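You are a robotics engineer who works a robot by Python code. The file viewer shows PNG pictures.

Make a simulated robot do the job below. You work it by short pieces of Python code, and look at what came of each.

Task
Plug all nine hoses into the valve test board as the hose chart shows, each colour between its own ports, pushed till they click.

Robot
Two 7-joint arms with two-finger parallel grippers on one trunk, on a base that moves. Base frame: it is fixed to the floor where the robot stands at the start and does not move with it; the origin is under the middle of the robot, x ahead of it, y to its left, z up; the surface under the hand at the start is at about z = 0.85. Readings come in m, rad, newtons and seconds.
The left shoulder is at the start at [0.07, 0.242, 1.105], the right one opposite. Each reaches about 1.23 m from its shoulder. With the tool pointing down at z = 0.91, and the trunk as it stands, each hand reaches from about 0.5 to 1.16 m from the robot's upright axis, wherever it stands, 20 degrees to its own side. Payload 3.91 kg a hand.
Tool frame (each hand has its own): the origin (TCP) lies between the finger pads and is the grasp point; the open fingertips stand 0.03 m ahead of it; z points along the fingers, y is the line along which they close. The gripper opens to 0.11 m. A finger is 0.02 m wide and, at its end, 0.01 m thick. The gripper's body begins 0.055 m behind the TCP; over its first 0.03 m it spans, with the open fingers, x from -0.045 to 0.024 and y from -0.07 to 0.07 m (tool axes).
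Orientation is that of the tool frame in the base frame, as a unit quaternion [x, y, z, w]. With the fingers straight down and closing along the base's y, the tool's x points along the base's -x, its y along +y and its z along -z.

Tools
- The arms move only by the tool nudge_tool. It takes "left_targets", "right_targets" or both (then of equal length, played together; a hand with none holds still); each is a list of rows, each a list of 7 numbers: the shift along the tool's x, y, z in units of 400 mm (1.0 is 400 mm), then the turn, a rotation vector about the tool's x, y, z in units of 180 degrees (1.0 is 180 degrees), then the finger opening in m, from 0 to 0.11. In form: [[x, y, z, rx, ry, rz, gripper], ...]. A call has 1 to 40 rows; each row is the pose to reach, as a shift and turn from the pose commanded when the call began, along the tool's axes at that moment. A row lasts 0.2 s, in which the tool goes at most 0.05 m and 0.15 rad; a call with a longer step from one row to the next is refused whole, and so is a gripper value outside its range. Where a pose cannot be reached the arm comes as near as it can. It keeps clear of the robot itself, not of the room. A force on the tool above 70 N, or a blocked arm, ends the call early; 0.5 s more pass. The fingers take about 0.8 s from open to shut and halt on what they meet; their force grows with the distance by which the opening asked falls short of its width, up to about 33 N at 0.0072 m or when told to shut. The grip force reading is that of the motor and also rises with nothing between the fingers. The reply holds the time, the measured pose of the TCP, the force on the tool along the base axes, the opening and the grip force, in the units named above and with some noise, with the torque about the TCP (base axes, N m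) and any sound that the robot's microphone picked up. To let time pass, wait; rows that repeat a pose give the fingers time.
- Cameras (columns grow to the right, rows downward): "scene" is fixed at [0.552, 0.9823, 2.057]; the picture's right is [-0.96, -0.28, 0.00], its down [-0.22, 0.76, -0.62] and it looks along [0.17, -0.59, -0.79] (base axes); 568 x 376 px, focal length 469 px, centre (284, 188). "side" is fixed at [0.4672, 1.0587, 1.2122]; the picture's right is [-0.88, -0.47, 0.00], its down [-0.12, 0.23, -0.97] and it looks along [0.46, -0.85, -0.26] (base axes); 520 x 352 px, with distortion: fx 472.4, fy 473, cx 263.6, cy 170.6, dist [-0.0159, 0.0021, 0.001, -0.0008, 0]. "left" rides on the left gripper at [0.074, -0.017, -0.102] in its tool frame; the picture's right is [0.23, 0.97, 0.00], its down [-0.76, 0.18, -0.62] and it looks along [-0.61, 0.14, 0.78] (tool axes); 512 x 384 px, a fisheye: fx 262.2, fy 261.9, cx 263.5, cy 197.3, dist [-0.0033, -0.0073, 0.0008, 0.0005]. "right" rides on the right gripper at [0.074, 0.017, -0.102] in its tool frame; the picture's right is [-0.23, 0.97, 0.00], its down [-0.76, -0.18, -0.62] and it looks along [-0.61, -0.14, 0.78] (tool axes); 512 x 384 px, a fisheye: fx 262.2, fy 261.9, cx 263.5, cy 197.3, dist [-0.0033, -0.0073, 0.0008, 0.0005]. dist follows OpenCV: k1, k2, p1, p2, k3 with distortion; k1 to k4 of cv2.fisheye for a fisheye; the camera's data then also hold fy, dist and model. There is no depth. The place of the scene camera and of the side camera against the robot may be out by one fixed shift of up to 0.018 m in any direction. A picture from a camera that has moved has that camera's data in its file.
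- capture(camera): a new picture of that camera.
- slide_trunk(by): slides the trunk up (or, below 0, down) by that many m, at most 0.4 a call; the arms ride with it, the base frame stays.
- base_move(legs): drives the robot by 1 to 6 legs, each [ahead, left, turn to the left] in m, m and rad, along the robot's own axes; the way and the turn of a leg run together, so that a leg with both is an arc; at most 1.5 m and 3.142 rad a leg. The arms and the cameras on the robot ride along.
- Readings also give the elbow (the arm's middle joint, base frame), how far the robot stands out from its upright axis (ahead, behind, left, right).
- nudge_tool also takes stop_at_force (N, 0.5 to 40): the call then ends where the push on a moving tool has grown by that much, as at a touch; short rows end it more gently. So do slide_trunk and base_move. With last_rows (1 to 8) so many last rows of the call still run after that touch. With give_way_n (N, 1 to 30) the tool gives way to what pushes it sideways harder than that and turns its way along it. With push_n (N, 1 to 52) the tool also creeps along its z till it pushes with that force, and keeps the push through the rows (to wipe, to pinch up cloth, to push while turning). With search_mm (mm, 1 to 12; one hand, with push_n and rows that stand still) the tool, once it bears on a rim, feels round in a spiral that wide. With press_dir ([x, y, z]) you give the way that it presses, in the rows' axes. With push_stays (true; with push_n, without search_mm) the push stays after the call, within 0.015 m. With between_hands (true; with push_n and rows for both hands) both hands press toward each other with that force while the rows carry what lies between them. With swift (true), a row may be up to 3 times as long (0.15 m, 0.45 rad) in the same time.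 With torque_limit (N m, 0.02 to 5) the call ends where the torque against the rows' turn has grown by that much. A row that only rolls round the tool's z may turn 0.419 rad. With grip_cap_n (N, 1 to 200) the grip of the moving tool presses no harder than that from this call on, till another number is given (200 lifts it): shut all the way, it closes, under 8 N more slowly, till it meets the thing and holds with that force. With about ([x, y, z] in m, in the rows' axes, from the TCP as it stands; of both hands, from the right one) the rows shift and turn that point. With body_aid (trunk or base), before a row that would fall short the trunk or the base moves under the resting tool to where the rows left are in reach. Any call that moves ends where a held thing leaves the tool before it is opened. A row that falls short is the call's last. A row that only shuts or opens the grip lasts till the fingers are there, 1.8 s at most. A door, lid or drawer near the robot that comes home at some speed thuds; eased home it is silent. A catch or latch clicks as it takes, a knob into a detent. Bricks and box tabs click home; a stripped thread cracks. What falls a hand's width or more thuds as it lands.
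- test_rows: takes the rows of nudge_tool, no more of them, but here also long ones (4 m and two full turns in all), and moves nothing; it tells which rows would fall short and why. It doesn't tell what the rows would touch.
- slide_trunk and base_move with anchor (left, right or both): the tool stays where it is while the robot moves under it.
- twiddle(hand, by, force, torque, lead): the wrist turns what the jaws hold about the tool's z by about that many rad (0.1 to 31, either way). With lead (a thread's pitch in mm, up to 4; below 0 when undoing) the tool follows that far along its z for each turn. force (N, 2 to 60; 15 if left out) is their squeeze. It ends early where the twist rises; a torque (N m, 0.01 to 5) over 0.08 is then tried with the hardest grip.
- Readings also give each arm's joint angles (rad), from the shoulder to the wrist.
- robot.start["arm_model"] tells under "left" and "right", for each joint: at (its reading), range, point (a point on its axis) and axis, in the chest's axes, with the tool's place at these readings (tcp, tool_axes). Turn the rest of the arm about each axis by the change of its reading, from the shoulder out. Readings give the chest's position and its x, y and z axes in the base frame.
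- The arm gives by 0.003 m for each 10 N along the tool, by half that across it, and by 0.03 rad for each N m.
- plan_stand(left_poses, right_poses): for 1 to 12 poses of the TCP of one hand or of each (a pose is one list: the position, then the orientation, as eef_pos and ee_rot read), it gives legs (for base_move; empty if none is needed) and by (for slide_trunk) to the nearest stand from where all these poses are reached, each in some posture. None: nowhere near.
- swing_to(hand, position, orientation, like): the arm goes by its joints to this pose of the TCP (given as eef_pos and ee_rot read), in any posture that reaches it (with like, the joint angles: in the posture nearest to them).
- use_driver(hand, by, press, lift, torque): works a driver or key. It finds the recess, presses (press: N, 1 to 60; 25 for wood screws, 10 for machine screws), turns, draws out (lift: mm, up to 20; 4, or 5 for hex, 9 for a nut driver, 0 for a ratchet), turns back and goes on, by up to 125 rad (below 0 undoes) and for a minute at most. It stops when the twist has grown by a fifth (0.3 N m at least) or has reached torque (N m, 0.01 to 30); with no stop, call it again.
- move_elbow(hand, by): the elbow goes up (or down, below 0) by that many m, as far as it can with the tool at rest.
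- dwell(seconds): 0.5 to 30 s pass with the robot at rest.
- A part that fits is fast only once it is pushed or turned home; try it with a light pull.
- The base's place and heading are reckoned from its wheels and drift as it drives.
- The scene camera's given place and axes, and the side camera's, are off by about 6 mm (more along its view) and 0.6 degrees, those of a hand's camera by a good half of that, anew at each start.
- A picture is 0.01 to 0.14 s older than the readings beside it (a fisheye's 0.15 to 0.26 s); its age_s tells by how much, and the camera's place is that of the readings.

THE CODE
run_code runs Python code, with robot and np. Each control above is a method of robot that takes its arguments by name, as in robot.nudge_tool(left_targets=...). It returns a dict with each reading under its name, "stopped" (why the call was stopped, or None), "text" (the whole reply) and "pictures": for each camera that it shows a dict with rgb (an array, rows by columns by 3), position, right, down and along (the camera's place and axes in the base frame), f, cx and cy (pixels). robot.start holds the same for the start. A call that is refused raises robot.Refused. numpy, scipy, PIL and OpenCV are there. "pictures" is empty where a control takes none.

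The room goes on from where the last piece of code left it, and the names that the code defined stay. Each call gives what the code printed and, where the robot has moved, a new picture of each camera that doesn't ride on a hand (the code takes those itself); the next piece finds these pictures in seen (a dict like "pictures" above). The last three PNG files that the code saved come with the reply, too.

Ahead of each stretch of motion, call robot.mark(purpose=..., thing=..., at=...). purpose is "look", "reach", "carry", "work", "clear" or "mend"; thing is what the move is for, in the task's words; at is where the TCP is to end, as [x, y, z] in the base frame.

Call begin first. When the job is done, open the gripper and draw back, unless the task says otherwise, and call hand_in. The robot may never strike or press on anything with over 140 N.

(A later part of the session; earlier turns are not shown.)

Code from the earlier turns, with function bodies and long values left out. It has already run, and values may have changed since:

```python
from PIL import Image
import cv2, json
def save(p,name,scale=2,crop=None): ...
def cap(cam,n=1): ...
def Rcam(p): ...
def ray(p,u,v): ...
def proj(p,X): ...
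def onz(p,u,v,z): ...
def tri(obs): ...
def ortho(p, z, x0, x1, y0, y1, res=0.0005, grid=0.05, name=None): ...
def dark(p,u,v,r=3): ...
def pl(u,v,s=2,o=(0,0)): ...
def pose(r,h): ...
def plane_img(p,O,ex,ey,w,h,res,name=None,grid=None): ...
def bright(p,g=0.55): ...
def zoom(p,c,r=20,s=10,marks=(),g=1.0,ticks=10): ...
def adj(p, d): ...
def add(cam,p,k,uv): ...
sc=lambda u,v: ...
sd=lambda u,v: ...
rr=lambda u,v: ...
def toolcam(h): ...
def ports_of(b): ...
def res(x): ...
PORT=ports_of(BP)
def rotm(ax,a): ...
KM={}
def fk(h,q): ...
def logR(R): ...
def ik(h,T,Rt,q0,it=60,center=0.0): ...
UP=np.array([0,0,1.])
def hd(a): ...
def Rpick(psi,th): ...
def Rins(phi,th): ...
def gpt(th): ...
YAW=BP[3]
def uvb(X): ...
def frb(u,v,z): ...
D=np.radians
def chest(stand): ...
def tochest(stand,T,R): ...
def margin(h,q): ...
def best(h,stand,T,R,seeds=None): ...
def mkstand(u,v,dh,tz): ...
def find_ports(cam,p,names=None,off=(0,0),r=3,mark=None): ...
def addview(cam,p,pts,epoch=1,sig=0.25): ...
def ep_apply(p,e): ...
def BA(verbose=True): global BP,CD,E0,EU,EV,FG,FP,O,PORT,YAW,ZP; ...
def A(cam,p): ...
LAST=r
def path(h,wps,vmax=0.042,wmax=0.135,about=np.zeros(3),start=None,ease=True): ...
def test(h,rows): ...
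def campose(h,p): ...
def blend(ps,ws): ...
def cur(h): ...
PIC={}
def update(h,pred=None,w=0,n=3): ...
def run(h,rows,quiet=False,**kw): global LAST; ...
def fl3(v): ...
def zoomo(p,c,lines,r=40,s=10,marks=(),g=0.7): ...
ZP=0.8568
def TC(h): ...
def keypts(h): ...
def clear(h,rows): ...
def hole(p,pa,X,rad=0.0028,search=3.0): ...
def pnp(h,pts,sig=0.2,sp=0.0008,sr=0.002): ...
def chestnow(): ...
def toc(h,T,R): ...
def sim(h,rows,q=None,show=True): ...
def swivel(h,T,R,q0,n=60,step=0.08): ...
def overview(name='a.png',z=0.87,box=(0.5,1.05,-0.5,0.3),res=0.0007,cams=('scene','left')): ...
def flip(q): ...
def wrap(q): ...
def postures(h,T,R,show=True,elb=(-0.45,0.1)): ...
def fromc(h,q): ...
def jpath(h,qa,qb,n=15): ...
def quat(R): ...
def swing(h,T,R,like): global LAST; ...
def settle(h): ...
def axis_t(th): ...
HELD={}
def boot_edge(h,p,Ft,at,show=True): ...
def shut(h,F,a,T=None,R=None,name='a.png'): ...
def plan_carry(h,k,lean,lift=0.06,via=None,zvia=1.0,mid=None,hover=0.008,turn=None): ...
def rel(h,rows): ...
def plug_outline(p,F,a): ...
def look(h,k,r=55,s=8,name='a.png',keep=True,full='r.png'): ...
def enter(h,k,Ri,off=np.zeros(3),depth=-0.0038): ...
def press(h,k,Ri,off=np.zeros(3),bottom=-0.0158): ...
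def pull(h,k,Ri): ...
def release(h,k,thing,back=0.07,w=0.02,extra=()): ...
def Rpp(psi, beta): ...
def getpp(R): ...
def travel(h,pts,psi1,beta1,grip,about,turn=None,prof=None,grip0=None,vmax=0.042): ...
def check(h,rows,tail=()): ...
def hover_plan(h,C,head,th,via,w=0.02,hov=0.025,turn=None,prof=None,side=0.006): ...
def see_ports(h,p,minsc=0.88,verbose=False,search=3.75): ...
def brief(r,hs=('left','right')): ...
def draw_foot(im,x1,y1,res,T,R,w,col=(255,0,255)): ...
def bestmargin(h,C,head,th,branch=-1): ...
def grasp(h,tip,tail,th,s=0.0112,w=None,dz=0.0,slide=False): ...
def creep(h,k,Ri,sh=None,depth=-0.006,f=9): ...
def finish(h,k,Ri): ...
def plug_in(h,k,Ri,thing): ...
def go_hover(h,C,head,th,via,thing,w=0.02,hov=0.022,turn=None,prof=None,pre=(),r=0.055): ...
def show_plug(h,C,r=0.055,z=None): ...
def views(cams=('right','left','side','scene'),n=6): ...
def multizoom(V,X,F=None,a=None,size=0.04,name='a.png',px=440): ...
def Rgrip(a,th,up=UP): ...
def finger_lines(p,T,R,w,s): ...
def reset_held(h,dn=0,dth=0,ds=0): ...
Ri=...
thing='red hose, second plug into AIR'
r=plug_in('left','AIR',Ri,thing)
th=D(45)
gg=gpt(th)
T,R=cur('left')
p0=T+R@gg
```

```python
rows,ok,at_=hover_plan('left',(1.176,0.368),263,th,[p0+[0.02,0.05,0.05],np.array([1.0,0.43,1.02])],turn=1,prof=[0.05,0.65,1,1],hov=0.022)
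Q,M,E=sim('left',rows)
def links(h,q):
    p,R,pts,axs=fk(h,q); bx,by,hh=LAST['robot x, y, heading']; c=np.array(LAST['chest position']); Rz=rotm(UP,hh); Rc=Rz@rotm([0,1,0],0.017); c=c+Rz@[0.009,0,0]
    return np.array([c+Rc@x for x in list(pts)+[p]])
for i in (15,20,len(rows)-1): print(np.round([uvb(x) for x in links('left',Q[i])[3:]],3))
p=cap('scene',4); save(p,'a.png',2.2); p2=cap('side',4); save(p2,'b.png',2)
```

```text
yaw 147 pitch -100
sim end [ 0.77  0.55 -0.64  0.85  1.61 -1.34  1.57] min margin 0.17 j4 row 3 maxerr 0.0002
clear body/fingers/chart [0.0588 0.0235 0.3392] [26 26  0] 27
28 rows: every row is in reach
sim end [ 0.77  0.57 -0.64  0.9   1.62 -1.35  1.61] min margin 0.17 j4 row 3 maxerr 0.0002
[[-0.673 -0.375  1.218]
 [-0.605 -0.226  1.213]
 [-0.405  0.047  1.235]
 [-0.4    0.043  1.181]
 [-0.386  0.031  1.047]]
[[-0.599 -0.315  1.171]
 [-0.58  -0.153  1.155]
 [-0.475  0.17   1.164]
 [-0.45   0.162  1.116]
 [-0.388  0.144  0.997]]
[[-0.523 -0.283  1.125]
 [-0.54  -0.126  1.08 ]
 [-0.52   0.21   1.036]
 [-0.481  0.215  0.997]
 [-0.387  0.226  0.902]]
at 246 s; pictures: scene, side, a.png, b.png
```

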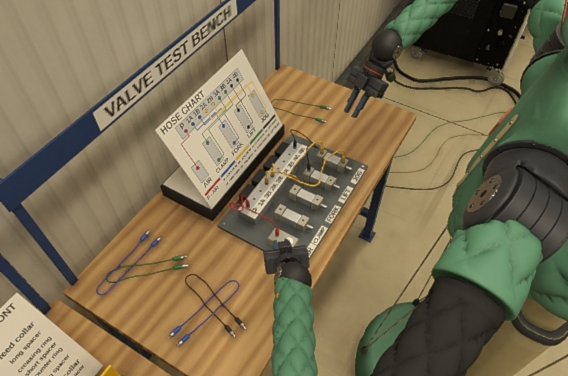

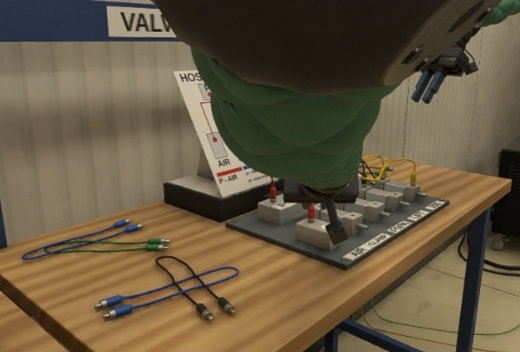

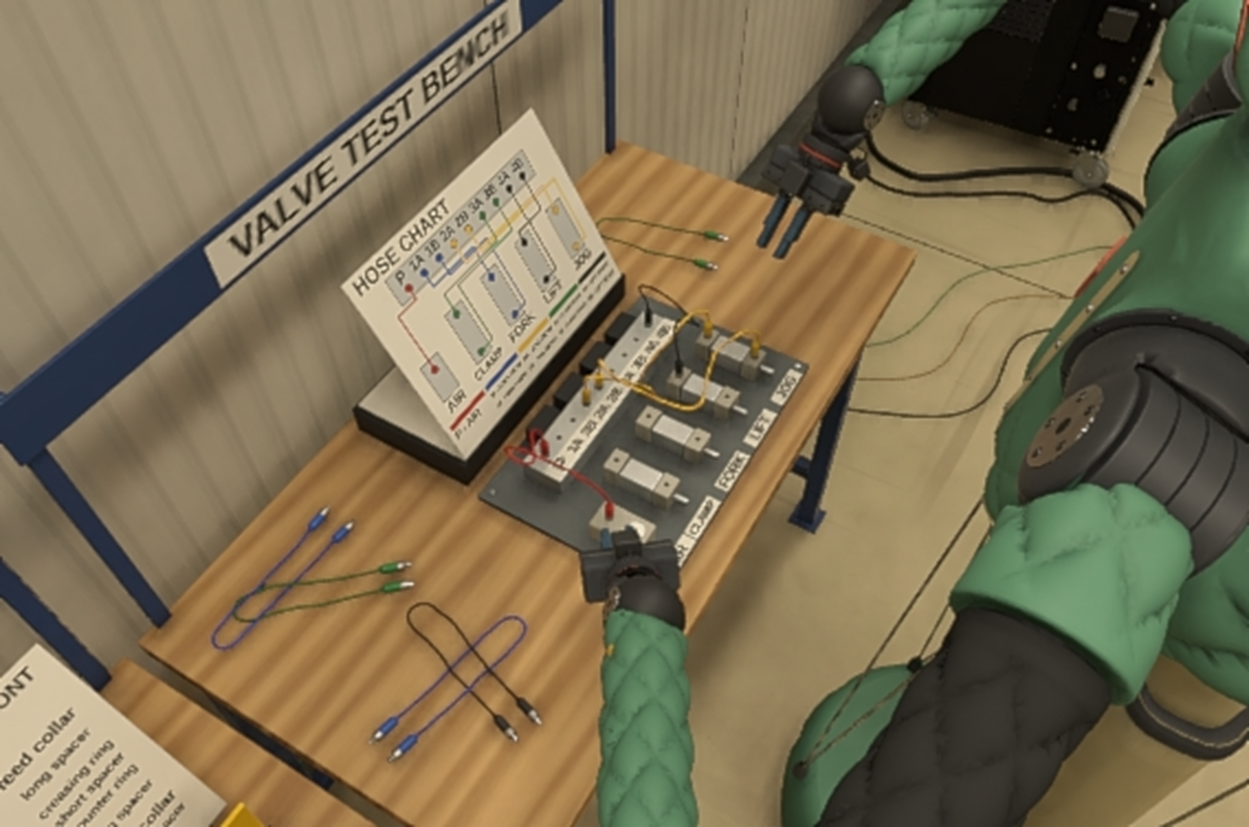

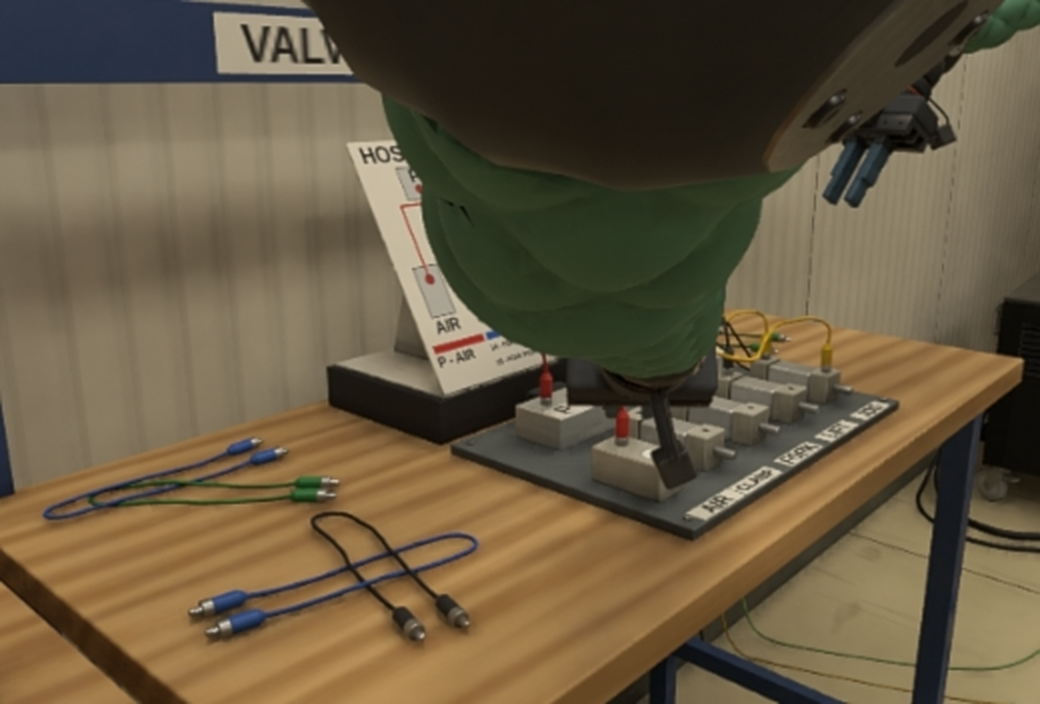

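```python
print('wall',np.round(uvb(onz(A('scene',p),760/2.2,170/2.2,0)),2),np.round(uvb(onz(A('scene',p),870/2.2,40/2.2,0)),2))
thing='blue hose 1A-FORK rear, first plug'
go_hover('left',(1.176,0.368),263,th,[p0+[0.02,0.05,0.05],np.array([1.0,0.43,1.02])],thing,turn=1,prof=[0.05,0.65,1,1])
```

```text
wall [1.62 0.43 0.  ] [2.47 0.41 0.  ]
yaw 147 pitch -100
sim end [ 0.77  0.55 -0.64  0.85  1.61 -1.34  1.57] min margin 0.17 j4 row 3 maxerr 0.0002
clear body/fingers/chart [0.0588 0.0235 0.3392] [26 26  0] 27
28 rows: every row is in reach
left pos [1.1804 0.3812 0.9029] F [1.0, 0.2, 0.6] M [0.0, -0.02, -0.01] w 0.0198 q [ 0.77  0.58 -0.65  0.91  1.63 -1.36  1.6 ]
   t: 252.3
  err mm [ 2.2 -0.7  1.1] rot [-0.0032  0.     -0.0079]
{'1A': array([-0.1, -1. ]), '1B': array([ 0. , -1.2])}
at 252 s; pictures: scene, side, a.png, r.png
```

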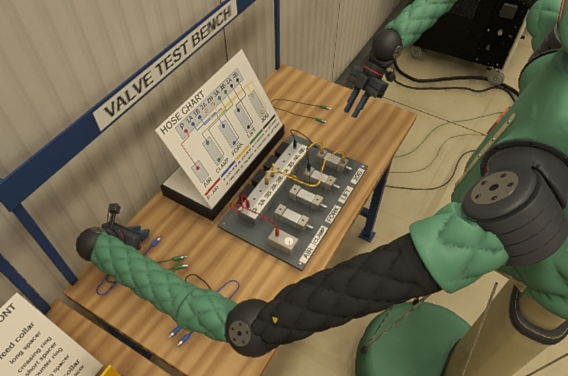

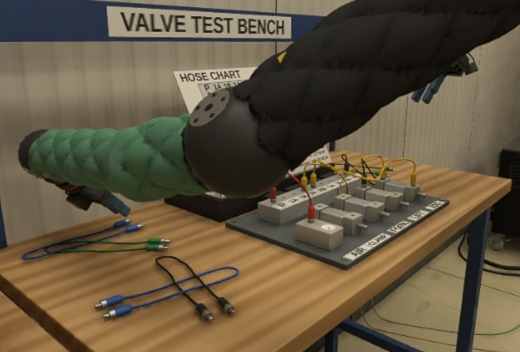

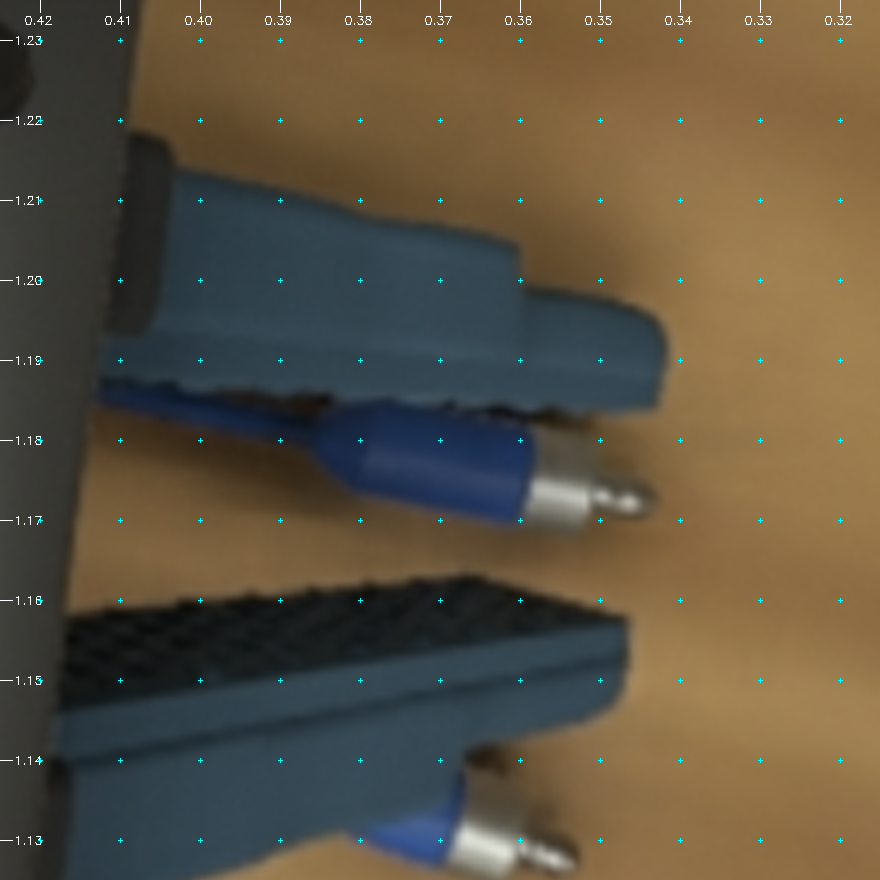

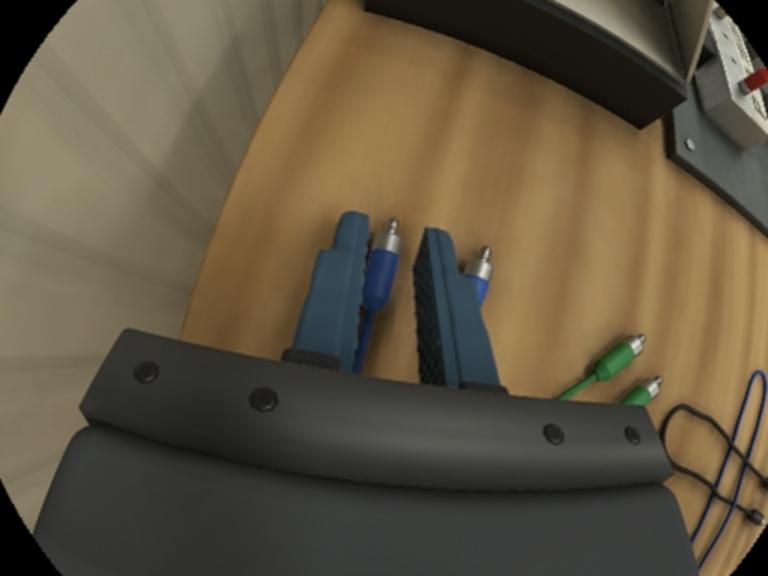

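```python
H=grasp('left',(1.1726,0.3429),(1.1808,0.3860),th); print(H)
```

```text
len 0.04387311249501227 head -100.7720799810833
left pos [1.1812 0.3843 0.8784] F [-0.5, -0.2, 0.4] M [-0.02, -0.03, 0.0] w 0.0198 q [ 0.8   0.55 -0.68  0.81  1.64 -1.38  1.5 ]
   t: 253.9
  err mm [ 0.5 -1.3 -0.7] rot [-0.0014 -0.0051  0.0016]
{}
left to go mm [-0.2  0.4  0.2]
left pos [1.1812 0.3844 0.8789] F [-0.1, 1.2, -1.0] M [0.03, -0.01, -0.02] w 0.0118 q [ 0.8   0.55 -0.68  0.81  1.64 -1.38  1.5 ]
   t: 254.5
  err mm [ 0.4 -0.7  0. ] rot [ 0.     -0.0017 -0.0005]
{}
ds 0.0000 axis over low corner 0.0064 edge ahead of low corner 0.0106
{'Ft': array([0.0025, 0.    , 0.0329]), 'at': array([0.7071, 0.    , 0.7071]), 'th': np.float64(0.7853763980554113), 'tip': array([0.0148, 0.    , 0.0452])}
at 255 s; pictures: scene, side, b.png, a.png
```

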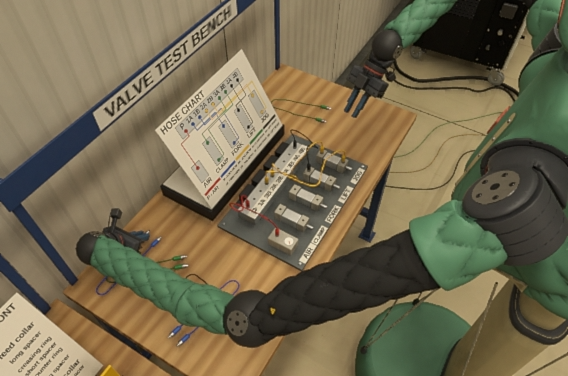

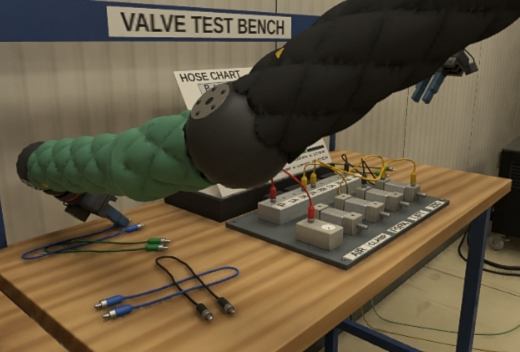

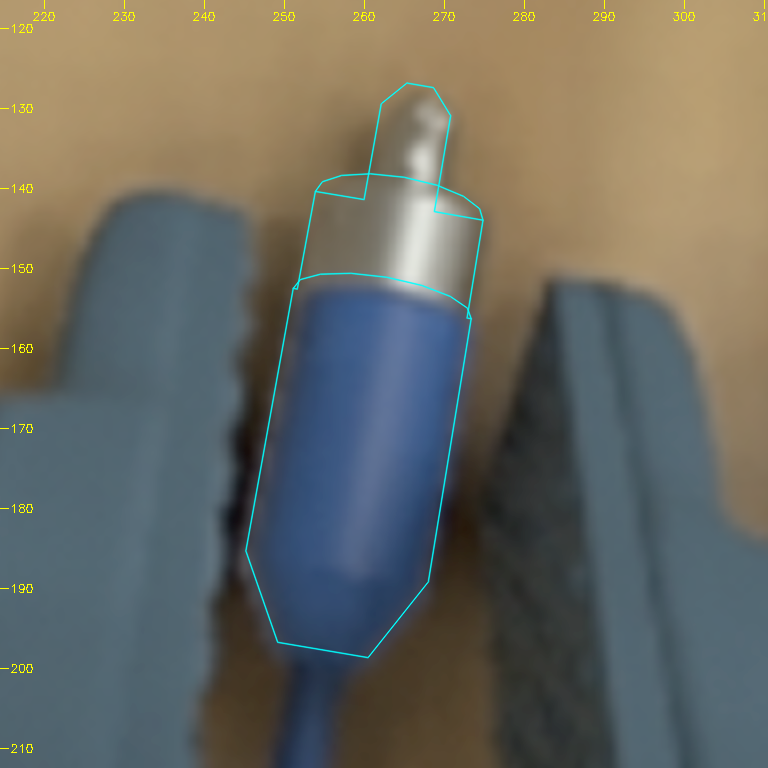

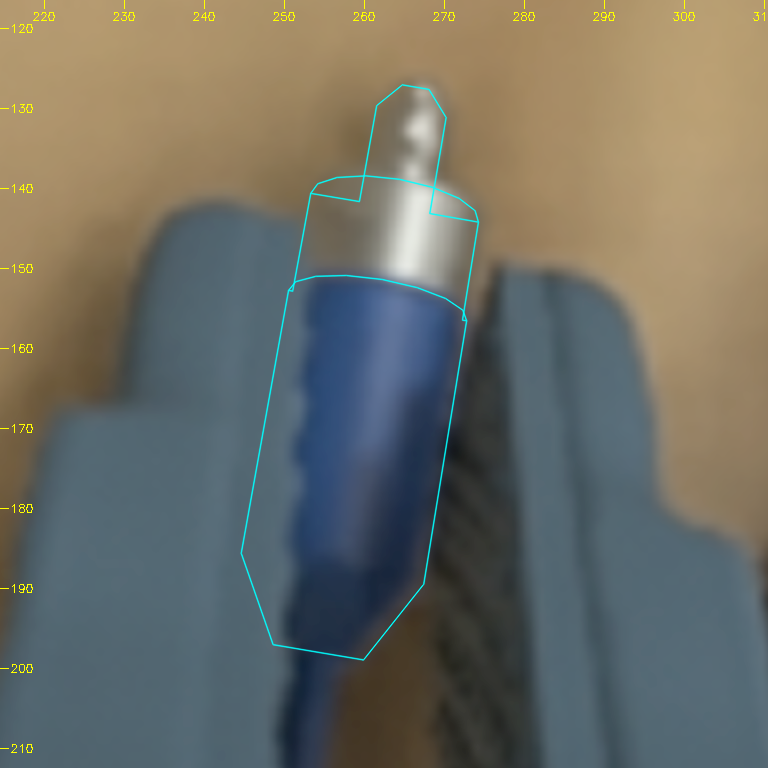

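```python
T,R=cur('left'); p0=T+R@H['tip']; print(uvb(p0))
rows=travel('left',[p0+[0,0,0.04],frb(-0.39,0.17,1.05),frb(-0.40,0.10,1.29)],D(220),D(55),0,H['tip'],prof=[0,0.3,1])
ok=check('left',rows); Q,M,E=sim('left',rows,show=False)
for i in range(0,len(rows),3): print(np.round([uvb(x) for x in links('left',Q[i])[5:]],3).tolist())
if ok:
    robot.mark(purpose='carry',thing=thing,at=fl3(rows[-1][0])); run('left',rows); settle('left')
    p=cap('scene',4); save(p,'a.png',2.2); p2=cap('side',4); save(p2,'b.png',2); save(PIC['left'],'r.png',1.5)
```

```text
[-0.3477  0.2312  0.8571]
yaw -39 pitch 10
sim end [ 1.18  0.88 -0.85  1.36  1.88 -2.01  1.53] min margin 0.00 j6 row 11 maxerr 0.0000
clear body/fingers/chart [0.0555 0.0202 0.5881] [0 0 0] 13
13 rows: every row is in reach
[[-0.524, 0.221, 1.033], [-0.485, 0.223, 0.994], [-0.39, 0.229, 0.899]]
[[-0.544, 0.211, 1.148], [-0.506, 0.209, 1.108], [-0.414, 0.203, 1.01]]
[[-0.554, 0.194, 1.264], [-0.519, 0.186, 1.223], [-0.434, 0.165, 1.12]]
[[-0.539, 0.19, 1.388], [-0.509, 0.175, 1.344], [-0.436, 0.138, 1.237]]
[[-0.519, 0.187, 1.474], [-0.493, 0.168, 1.429], [-0.431, 0.122, 1.319]]
left pos [1.0864 0.4488 1.3195] F [0.6, -0.1, 0.3] M [0.04, 0.0, -0.01] w 0.0118 q [ 1.35  0.94 -1.13  1.37  2.01 -1.89  1.49]
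   t: 258.1
  err mm [-1.1 -1.1  1.1] rot [-0.0017 -0.001   0.0007]
pnp n 4 d mm [-0.  -0.3 -0. ] rot [-0.0006  0.0001  0.0008] rms 0.06 max 0.10
at 261 s; pictures: scene, side, a.png, b.png, r.png
```

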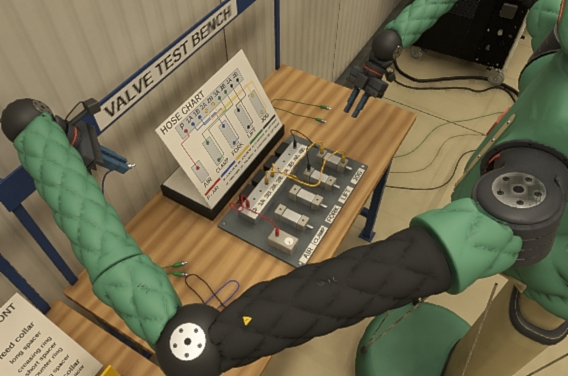

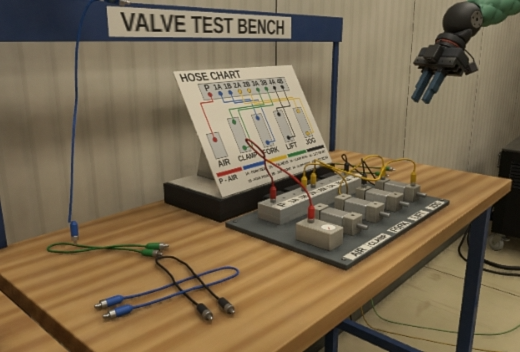

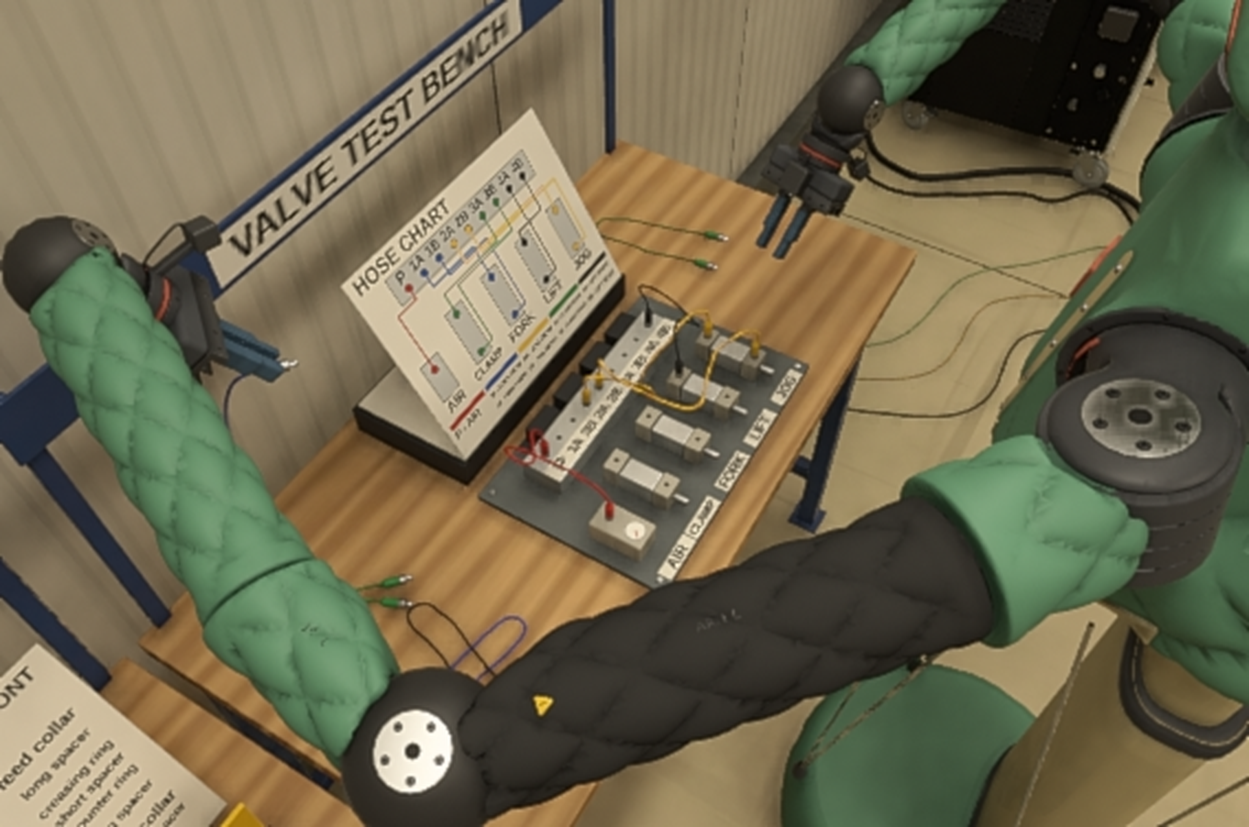

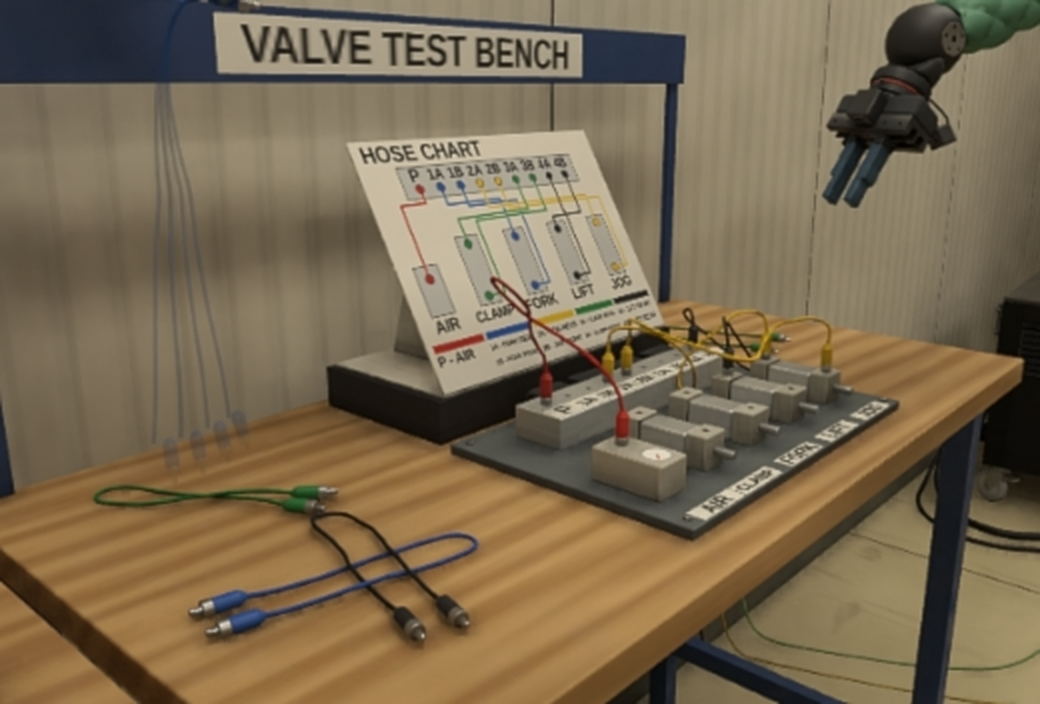

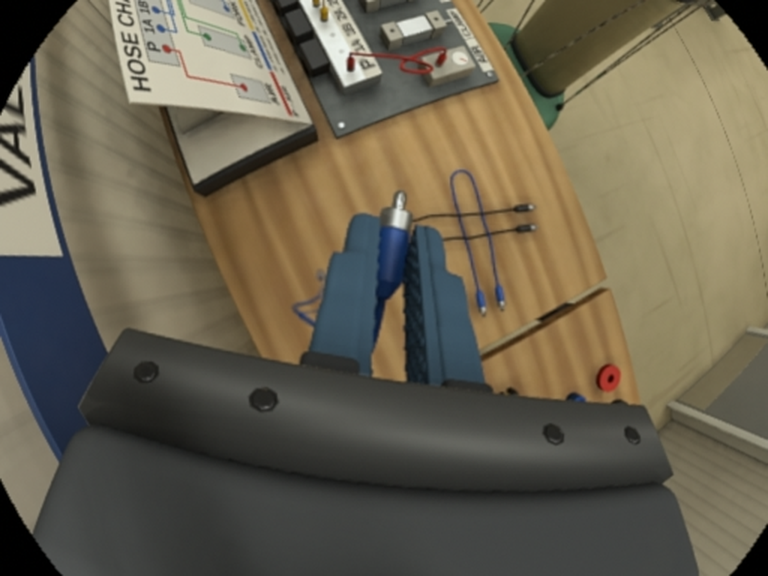

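```python
V=views(n=3)
def uvortho(p,z,u0,u1,v0,v1,res=0.0006,grid=0.05):
    W=int((u1-u0)/res); Hh=int((v1-v0)/res); uu,vv=np.meshgrid(u0+(np.arange(W)+.5)*res,v1-(np.arange(Hh)+.5)*res)
    o=frb(0,0,z); eu=frb(1,0,z)-o; ev=frb(0,1,z)-o; P=o+uu[...,None]*eu+vv[...,None]*ev
    px=proj(p,P.reshape(-1,3)).reshape(Hh,W,2).astype(np.float32)
    im=cv2.remap(np.asarray(p['rgb']).astype(np.uint8),px[...,0],px[...,1],cv2.INTER_CUBIC)
    for u in np.arange(np.ceil(u0/grid)*grid,u1,grid):
        cv2.putText(im,'%.2f'%u,(int((u-u0)/res)-16,12),0,0.4,(255,255,255),1)
        for v in np.arange(np.ceil(v0/grid)*grid,v1,grid): cv2.circle(im,(int((u-u0)/res),int((v1-v)/res)),1,(0,255,255),-1)
    for v in np.arange(np.ceil(v0/grid)*grid,v1,grid): cv2.putText(im,'%.2f'%v,(2,int((v1-v)/res)+4),0,0.4,(255,255,255),1)
    return im
Image.fromarray(np.hstack([uvortho(V[c],ZP,-0.62,-0.05,-0.29,0.28,res=0.0008) for c in ('side','left')])).save('a.png')
save(V['right'],'r.png',2)
try: print(uvb(tri([(V['side'],247,140),(V['scene'],230,205)])))
except Exception as e: print(e)
```

```text
setting an array element with a sequence. The requested array has an inhomogeneous shape after 1 dimensions. The detected shape was (2,) + inhomogeneous part.
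at 265 s; pictures: a.png, r.png
```

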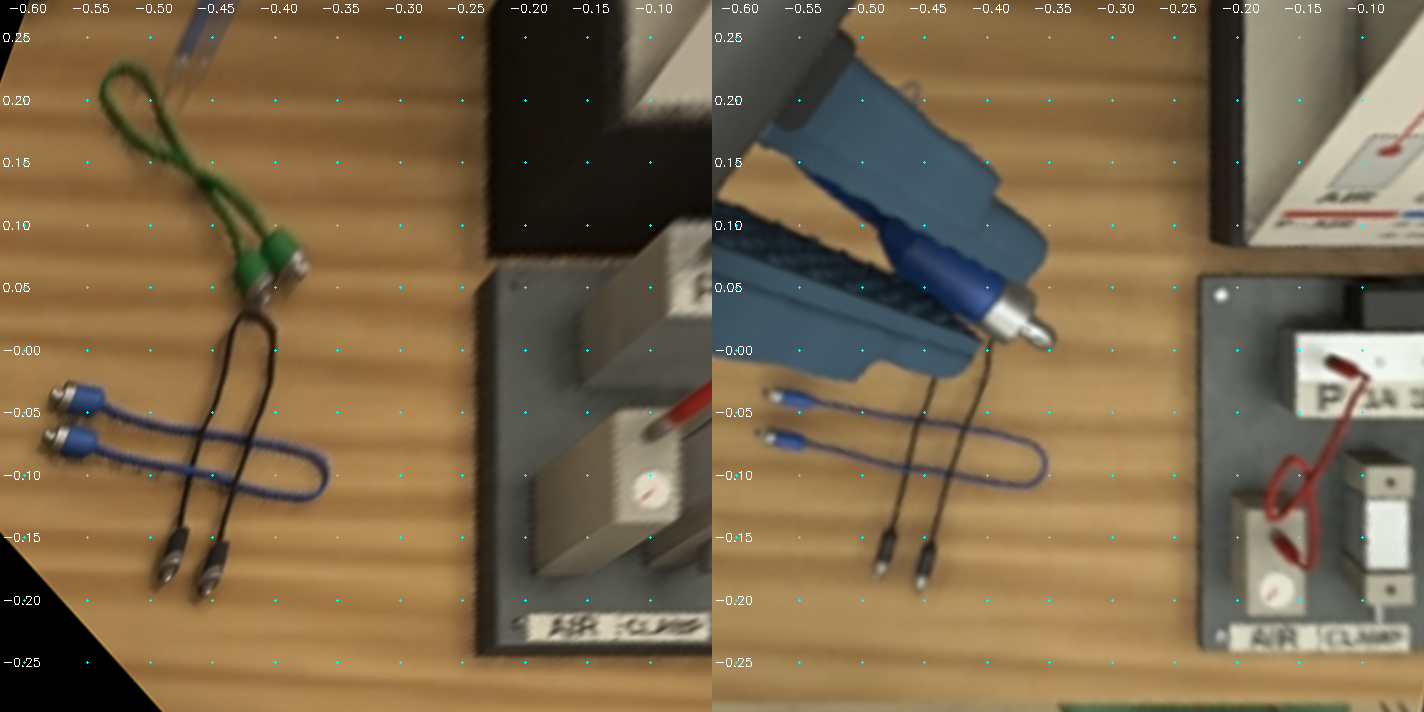

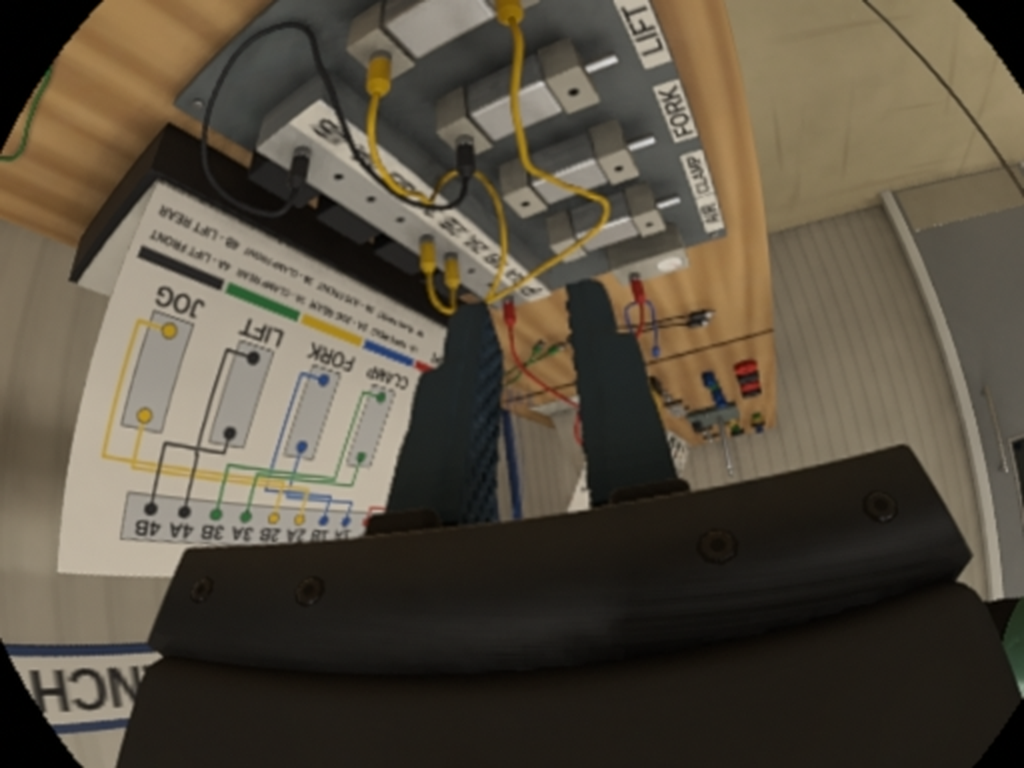

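```python
print(uvb(tri([(V['side'],247,140),(V['scene'],230,205)])[0]))
def carry_plan(h,k,lean,via,turn=None,prof=None,hover=0.009,over=0.06,vmax=0.042):
    H=HELD[h]; X=PORT[k]; psi=YAW+D(lean)+np.pi; Ri=Rins(YAW+D(lean),H['th']); T,R=cur(h); p0=T+R@H['tip']
    pts=[p0+v if abs(v[2])<0.5 else v for v in map(np.array,via)]+[X+[0,0,over],X+[0,0,hover]]
    rows=travel(h,pts,psi,H['th']+np.pi/2,0,H['tip'],turn,prof,vmax=vmax)
    ok=check(h,rows,[(X+[0,0,z]-Ri@H['tip'],Ri,0) for z in (0,-0.008,-0.017)]); return rows,Ri,ok
for lean in (15,0,-15):
    rows,Ri,ok=carry_plan('left','1A',lean,[frb(-0.275,-0.035,1.29),frb(-0.19,-0.02,1.17)],prof=[0.05,0.55,1,1],over=0.10,vmax=0.032)
    Q,M,E=sim('left',rows,show=False); print(lean,ok,np.round(M.min(0),2),np.round([uvb(x) for x in links('left',Q[-1])[3:]],3).tolist())
print(KM['left']['rng'])
```

```text
[-0.25   -0.0272  1.0515]
yaw -39 pitch 80
sim end [ 1.08  0.63 -1.79  1.98  0.2  -1.49  1.89] min margin 0.14 j6 row 0 maxerr 0.0001
clear body/fingers/chart [0.0515 0.021  0.0802] [22 22 22] 23
26 rows: every row is in reach
15 True [1.63 1.04 0.79 0.37 0.81 0.14 1.13] [[-0.542, -0.22, 1.228], [-0.395, -0.177, 1.168], [-0.067, -0.151, 1.084], [-0.077, -0.113, 1.045], [-0.102, -0.021, 0.949]]
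yaw -54 pitch 80
sim end [ 1.01  0.72 -1.72  2.01  0.13 -1.28  1.65] min margin 0.14 j6 row 0 maxerr 0.0001
clear body/fingers/chart [0.0515 0.021  0.0838] [22 22 22] 23
26 rows: every row is in reach
0 True [1.63 1.13 0.86 0.34 0.81 0.14 1.23] [[-0.58, -0.257, 1.216], [-0.435, -0.205, 1.16], [-0.108, -0.156, 1.084], [-0.108, -0.117, 1.045], [-0.108, -0.022, 0.949]]
yaw -69 pitch 80
sim end [ 0.94  0.79 -1.62  2.02  0.14 -1.05  1.37] min margin 0.13 j6 row 0 maxerr 0.0001
clear body/fingers/chart [0.0515 0.021  0.0802] [23 23 23] 24
27 rows: every row is in reach
-15 True [1.63 1.21 0.96 0.32 0.81 0.13 1.25] [[-0.611, -0.295, 1.207], [-0.471, -0.23, 1.153], [-0.148, -0.151, 1.084], [-0.138, -0.113, 1.045], [-0.113, -0.021, 0.949]]
[[-1.1519  2.9671]
 [-0.4014  2.5656]
 [-2.5656  2.5656]
 [ 0.0349  2.5133]
 [-2.8623  2.8623]
 [-2.0071  2.0071]
 [-3.002   3.002 ]]
at 267 s; pictures: scene, side
```

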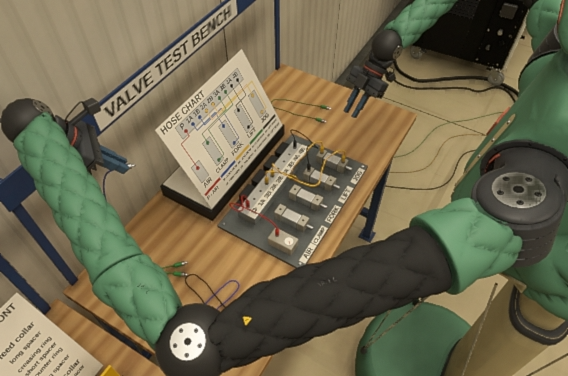

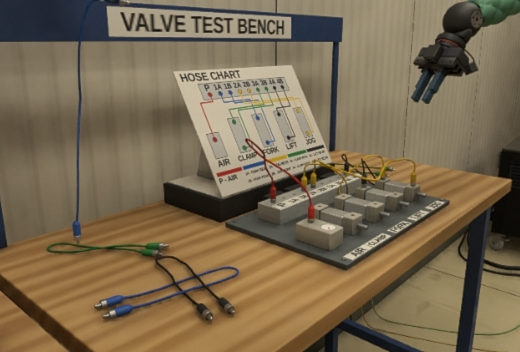

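```python
rows,Ri,ok=carry_plan('left','1A',0,[frb(-0.275,-0.025,1.29),frb(-0.19,-0.01,1.17)],prof=[0.05,0.55,1,1],over=0.10,vmax=0.032)
thing='blue hose, first plug into 1A'
if ok:
    robot.mark(purpose='carry',thing=thing,at=fl3(rows[-1][0])); run('left',rows); settle('left'); look('left','1A')
```

```text
yaw -54 pitch 80
sim end [ 1.02  0.72 -1.72  2.01  0.13 -1.28  1.65] min margin 0.14 j6 row 0 maxerr 0.0001
clear body/fingers/chart [0.0515 0.021  0.0838] [22 22 22] 23
26 rows: every row is in reach
left pos [0.873  0.1711 0.9505] F [0.1, 0.4, 0.2] M [0.01, 0.02, 0.02] w 0.0117 q [ 1.04  0.73 -1.7   2.05  0.17 -1.3   1.63]
   t: 275.4
  err mm [ 2.4 -0.8  1.2] rot [ 0.001   0.0041 -0.0003]
pnp n 4 d mm [-1.1 -1.5 -0.3] rot [-0.0005  0.0003 -0.0002] rms 0.03 max 0.05
pnp n 4 d mm [-0. -0.  0.] rot [ 0.  0. -0.] rms 0.03 max 0.06
tip mm [ 0.4 -2.   9.4]
at 275 s; pictures: scene, side, a.png, r.png
```

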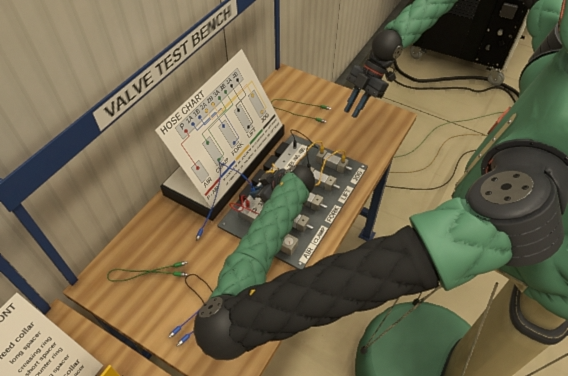

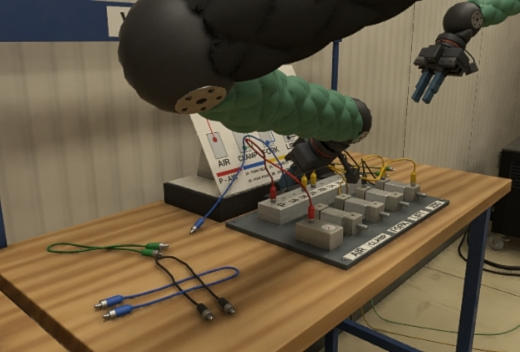

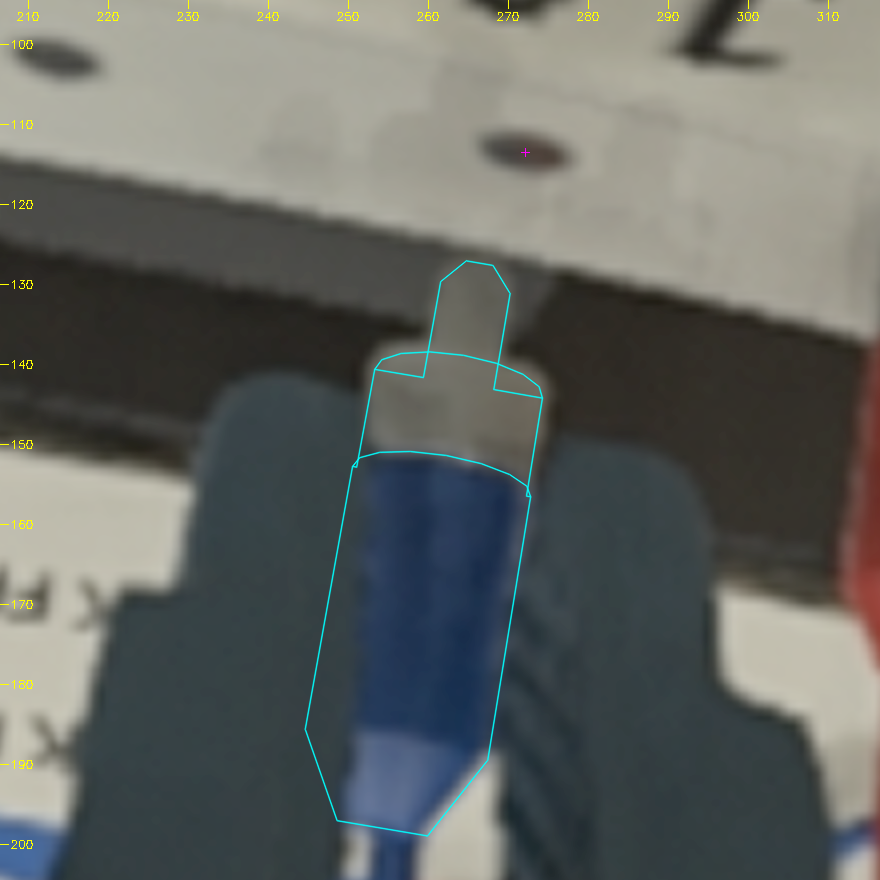

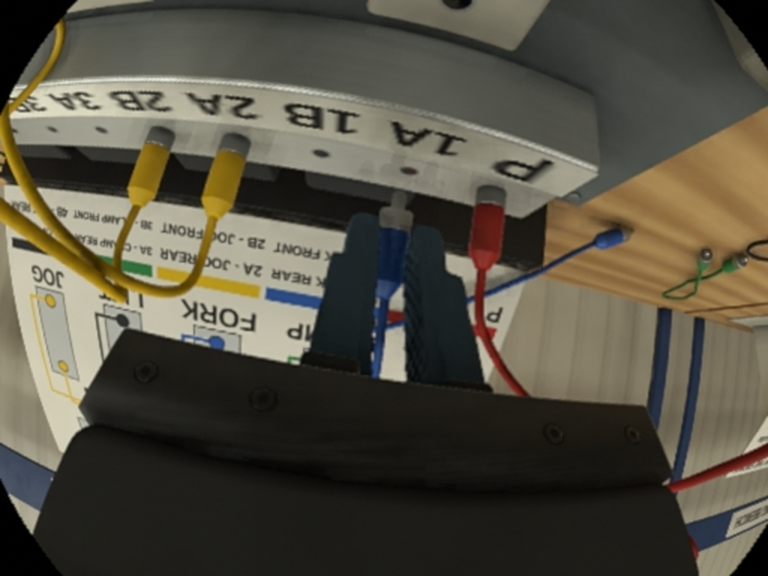

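```python
r=plug_in('left','1A',Ri,thing); print(r)
```

```text
left pos [0.8695 0.1713 0.9393] F [1.0, -3.2, 4.7] M [-0.19, -0.13, -0.07] w 0.0118 q [ 1.02  0.73 -1.71  2.04  0.13 -1.29  1.64]
   t: 277.1
  err mm [-0.6  0.2  2. ] rot [-0.0031 -0.0081 -0.0027]
{'1B': array([-0.3, -1.5]), '3A': array([ 0.4, -1.2]), '3B': array([ 0.6, -1. ])}
pnp n 3 d mm [-0.3  0.5  1.1] rot [-0.      0.     -0.0009] rms 0.07 max 0.11
tip mm [-0.3  0.5 -2. ]
left pos [0.8692 0.1732 0.9315] F [-1.3, -0.7, 22.7] M [-0.13, -0.42, -0.05] w 0.0118 q [ 1.01  0.73 -1.71  2.02  0.11 -1.28  1.64]
   t: 278.7 ; heard: snap
  err mm [-1.5  1.6  6.6] rot [-0.0034 -0.0205 -0.0015]
{'1B': array([1.2, 0.8]), '3A': array([0.1, 0.4]), '3B': array([-0.1,  0.4])}
pnp n 3 d mm [ 0.3 -1.  -0.5] rot [-0.0001 -0.      0.0007] rms 0.04 max 0.05
tip mm [-0.4  0.3 -9.3]
left pos [0.8697 0.1727 0.9311] F [3.5, -4.8, -5.0] M [-0.14, -0.01, -0.06] w 0.0117 q [ 1.02  0.73 -1.71  2.03  0.13 -1.28  1.64]
   t: 279.6
  err mm [-0.6  0.8 -4.6] rot [-0.002  -0.0049 -0.0035]
{'1B': array([0.2, 0.2]), '3A': array([-0.2,  0.2]), '3B': array([-0.4,  0.2])}
pnp n 3 d mm [ 0.3 -0.3 -0.2] rot [ 0.0006 -0.0002  0.0005] rms 0.04 max 0.09
tip mm [-0.2  0.2 -9.5]
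HOLDS 1A
True
at 280 s; pictures: scene, side, a.png
```

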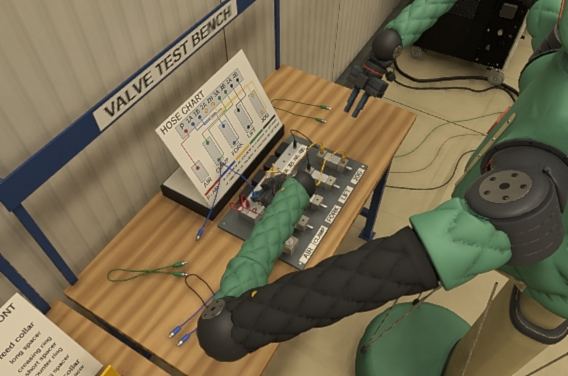

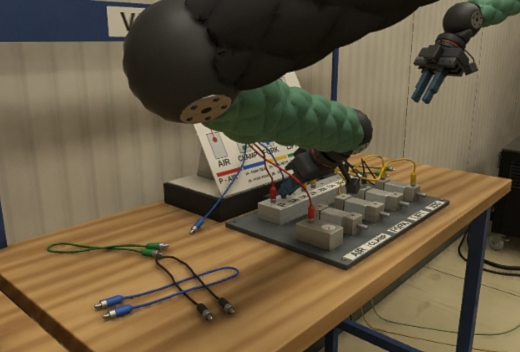

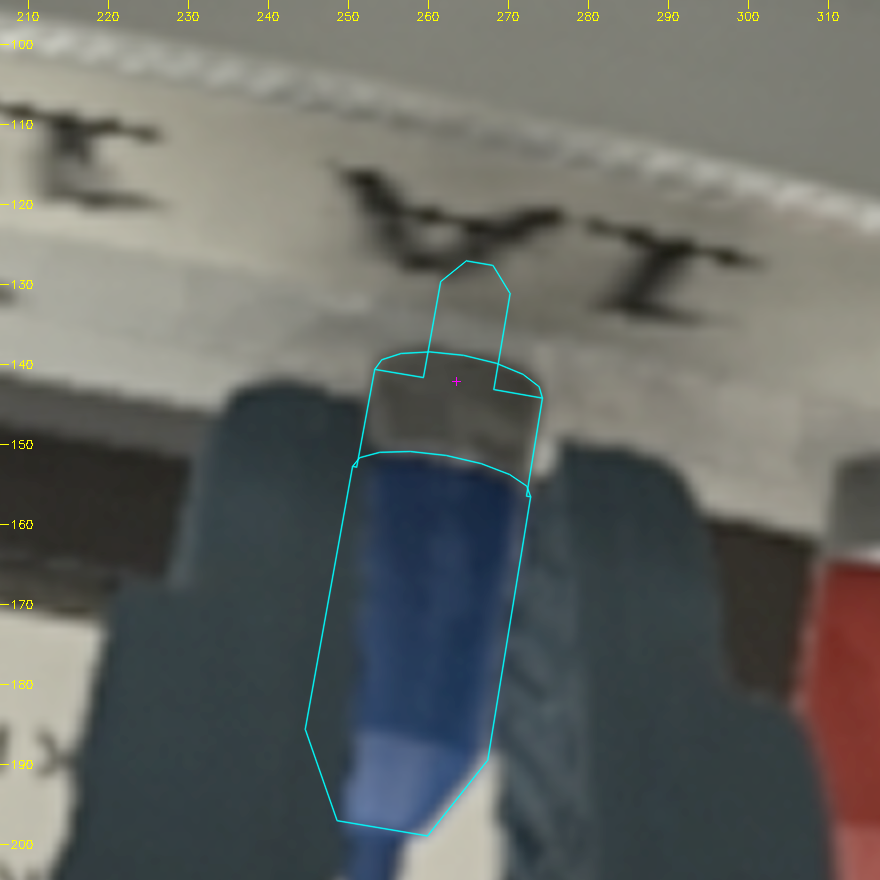

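```python
release('left','1A',thing,back=0.07)
V=views()
X,e=tri([(V['side'],196,226),(V['scene'],200,233)]); print(X,uvb(X),e)
multizoom(V,X,size=0.05)
```

```text
left pos [0.821  0.1857 0.9826] F [-0.2, 0.9, 0.3] M [-0.01, 0.01, 0.0] w 0.0196 q [ 1.04  0.77 -1.71  2.19  0.15 -1.41  1.65]
   t: 281.9
  err mm [-1.2  1.6  3.6] rot [0.0061 0.0033 0.0082]
pnp n 5 d mm [-0.7  0.1  0.2] rot [-0.0001  0.0013 -0.0031] rms 0.06 max 0.15
[1.0181 0.3118 0.8596] [-0.2798  0.0883  0.8596] [array([ 1.5, -0.1]), array([-1. ,  0.3])]
at 282 s; pictures: scene, side, a.png
```

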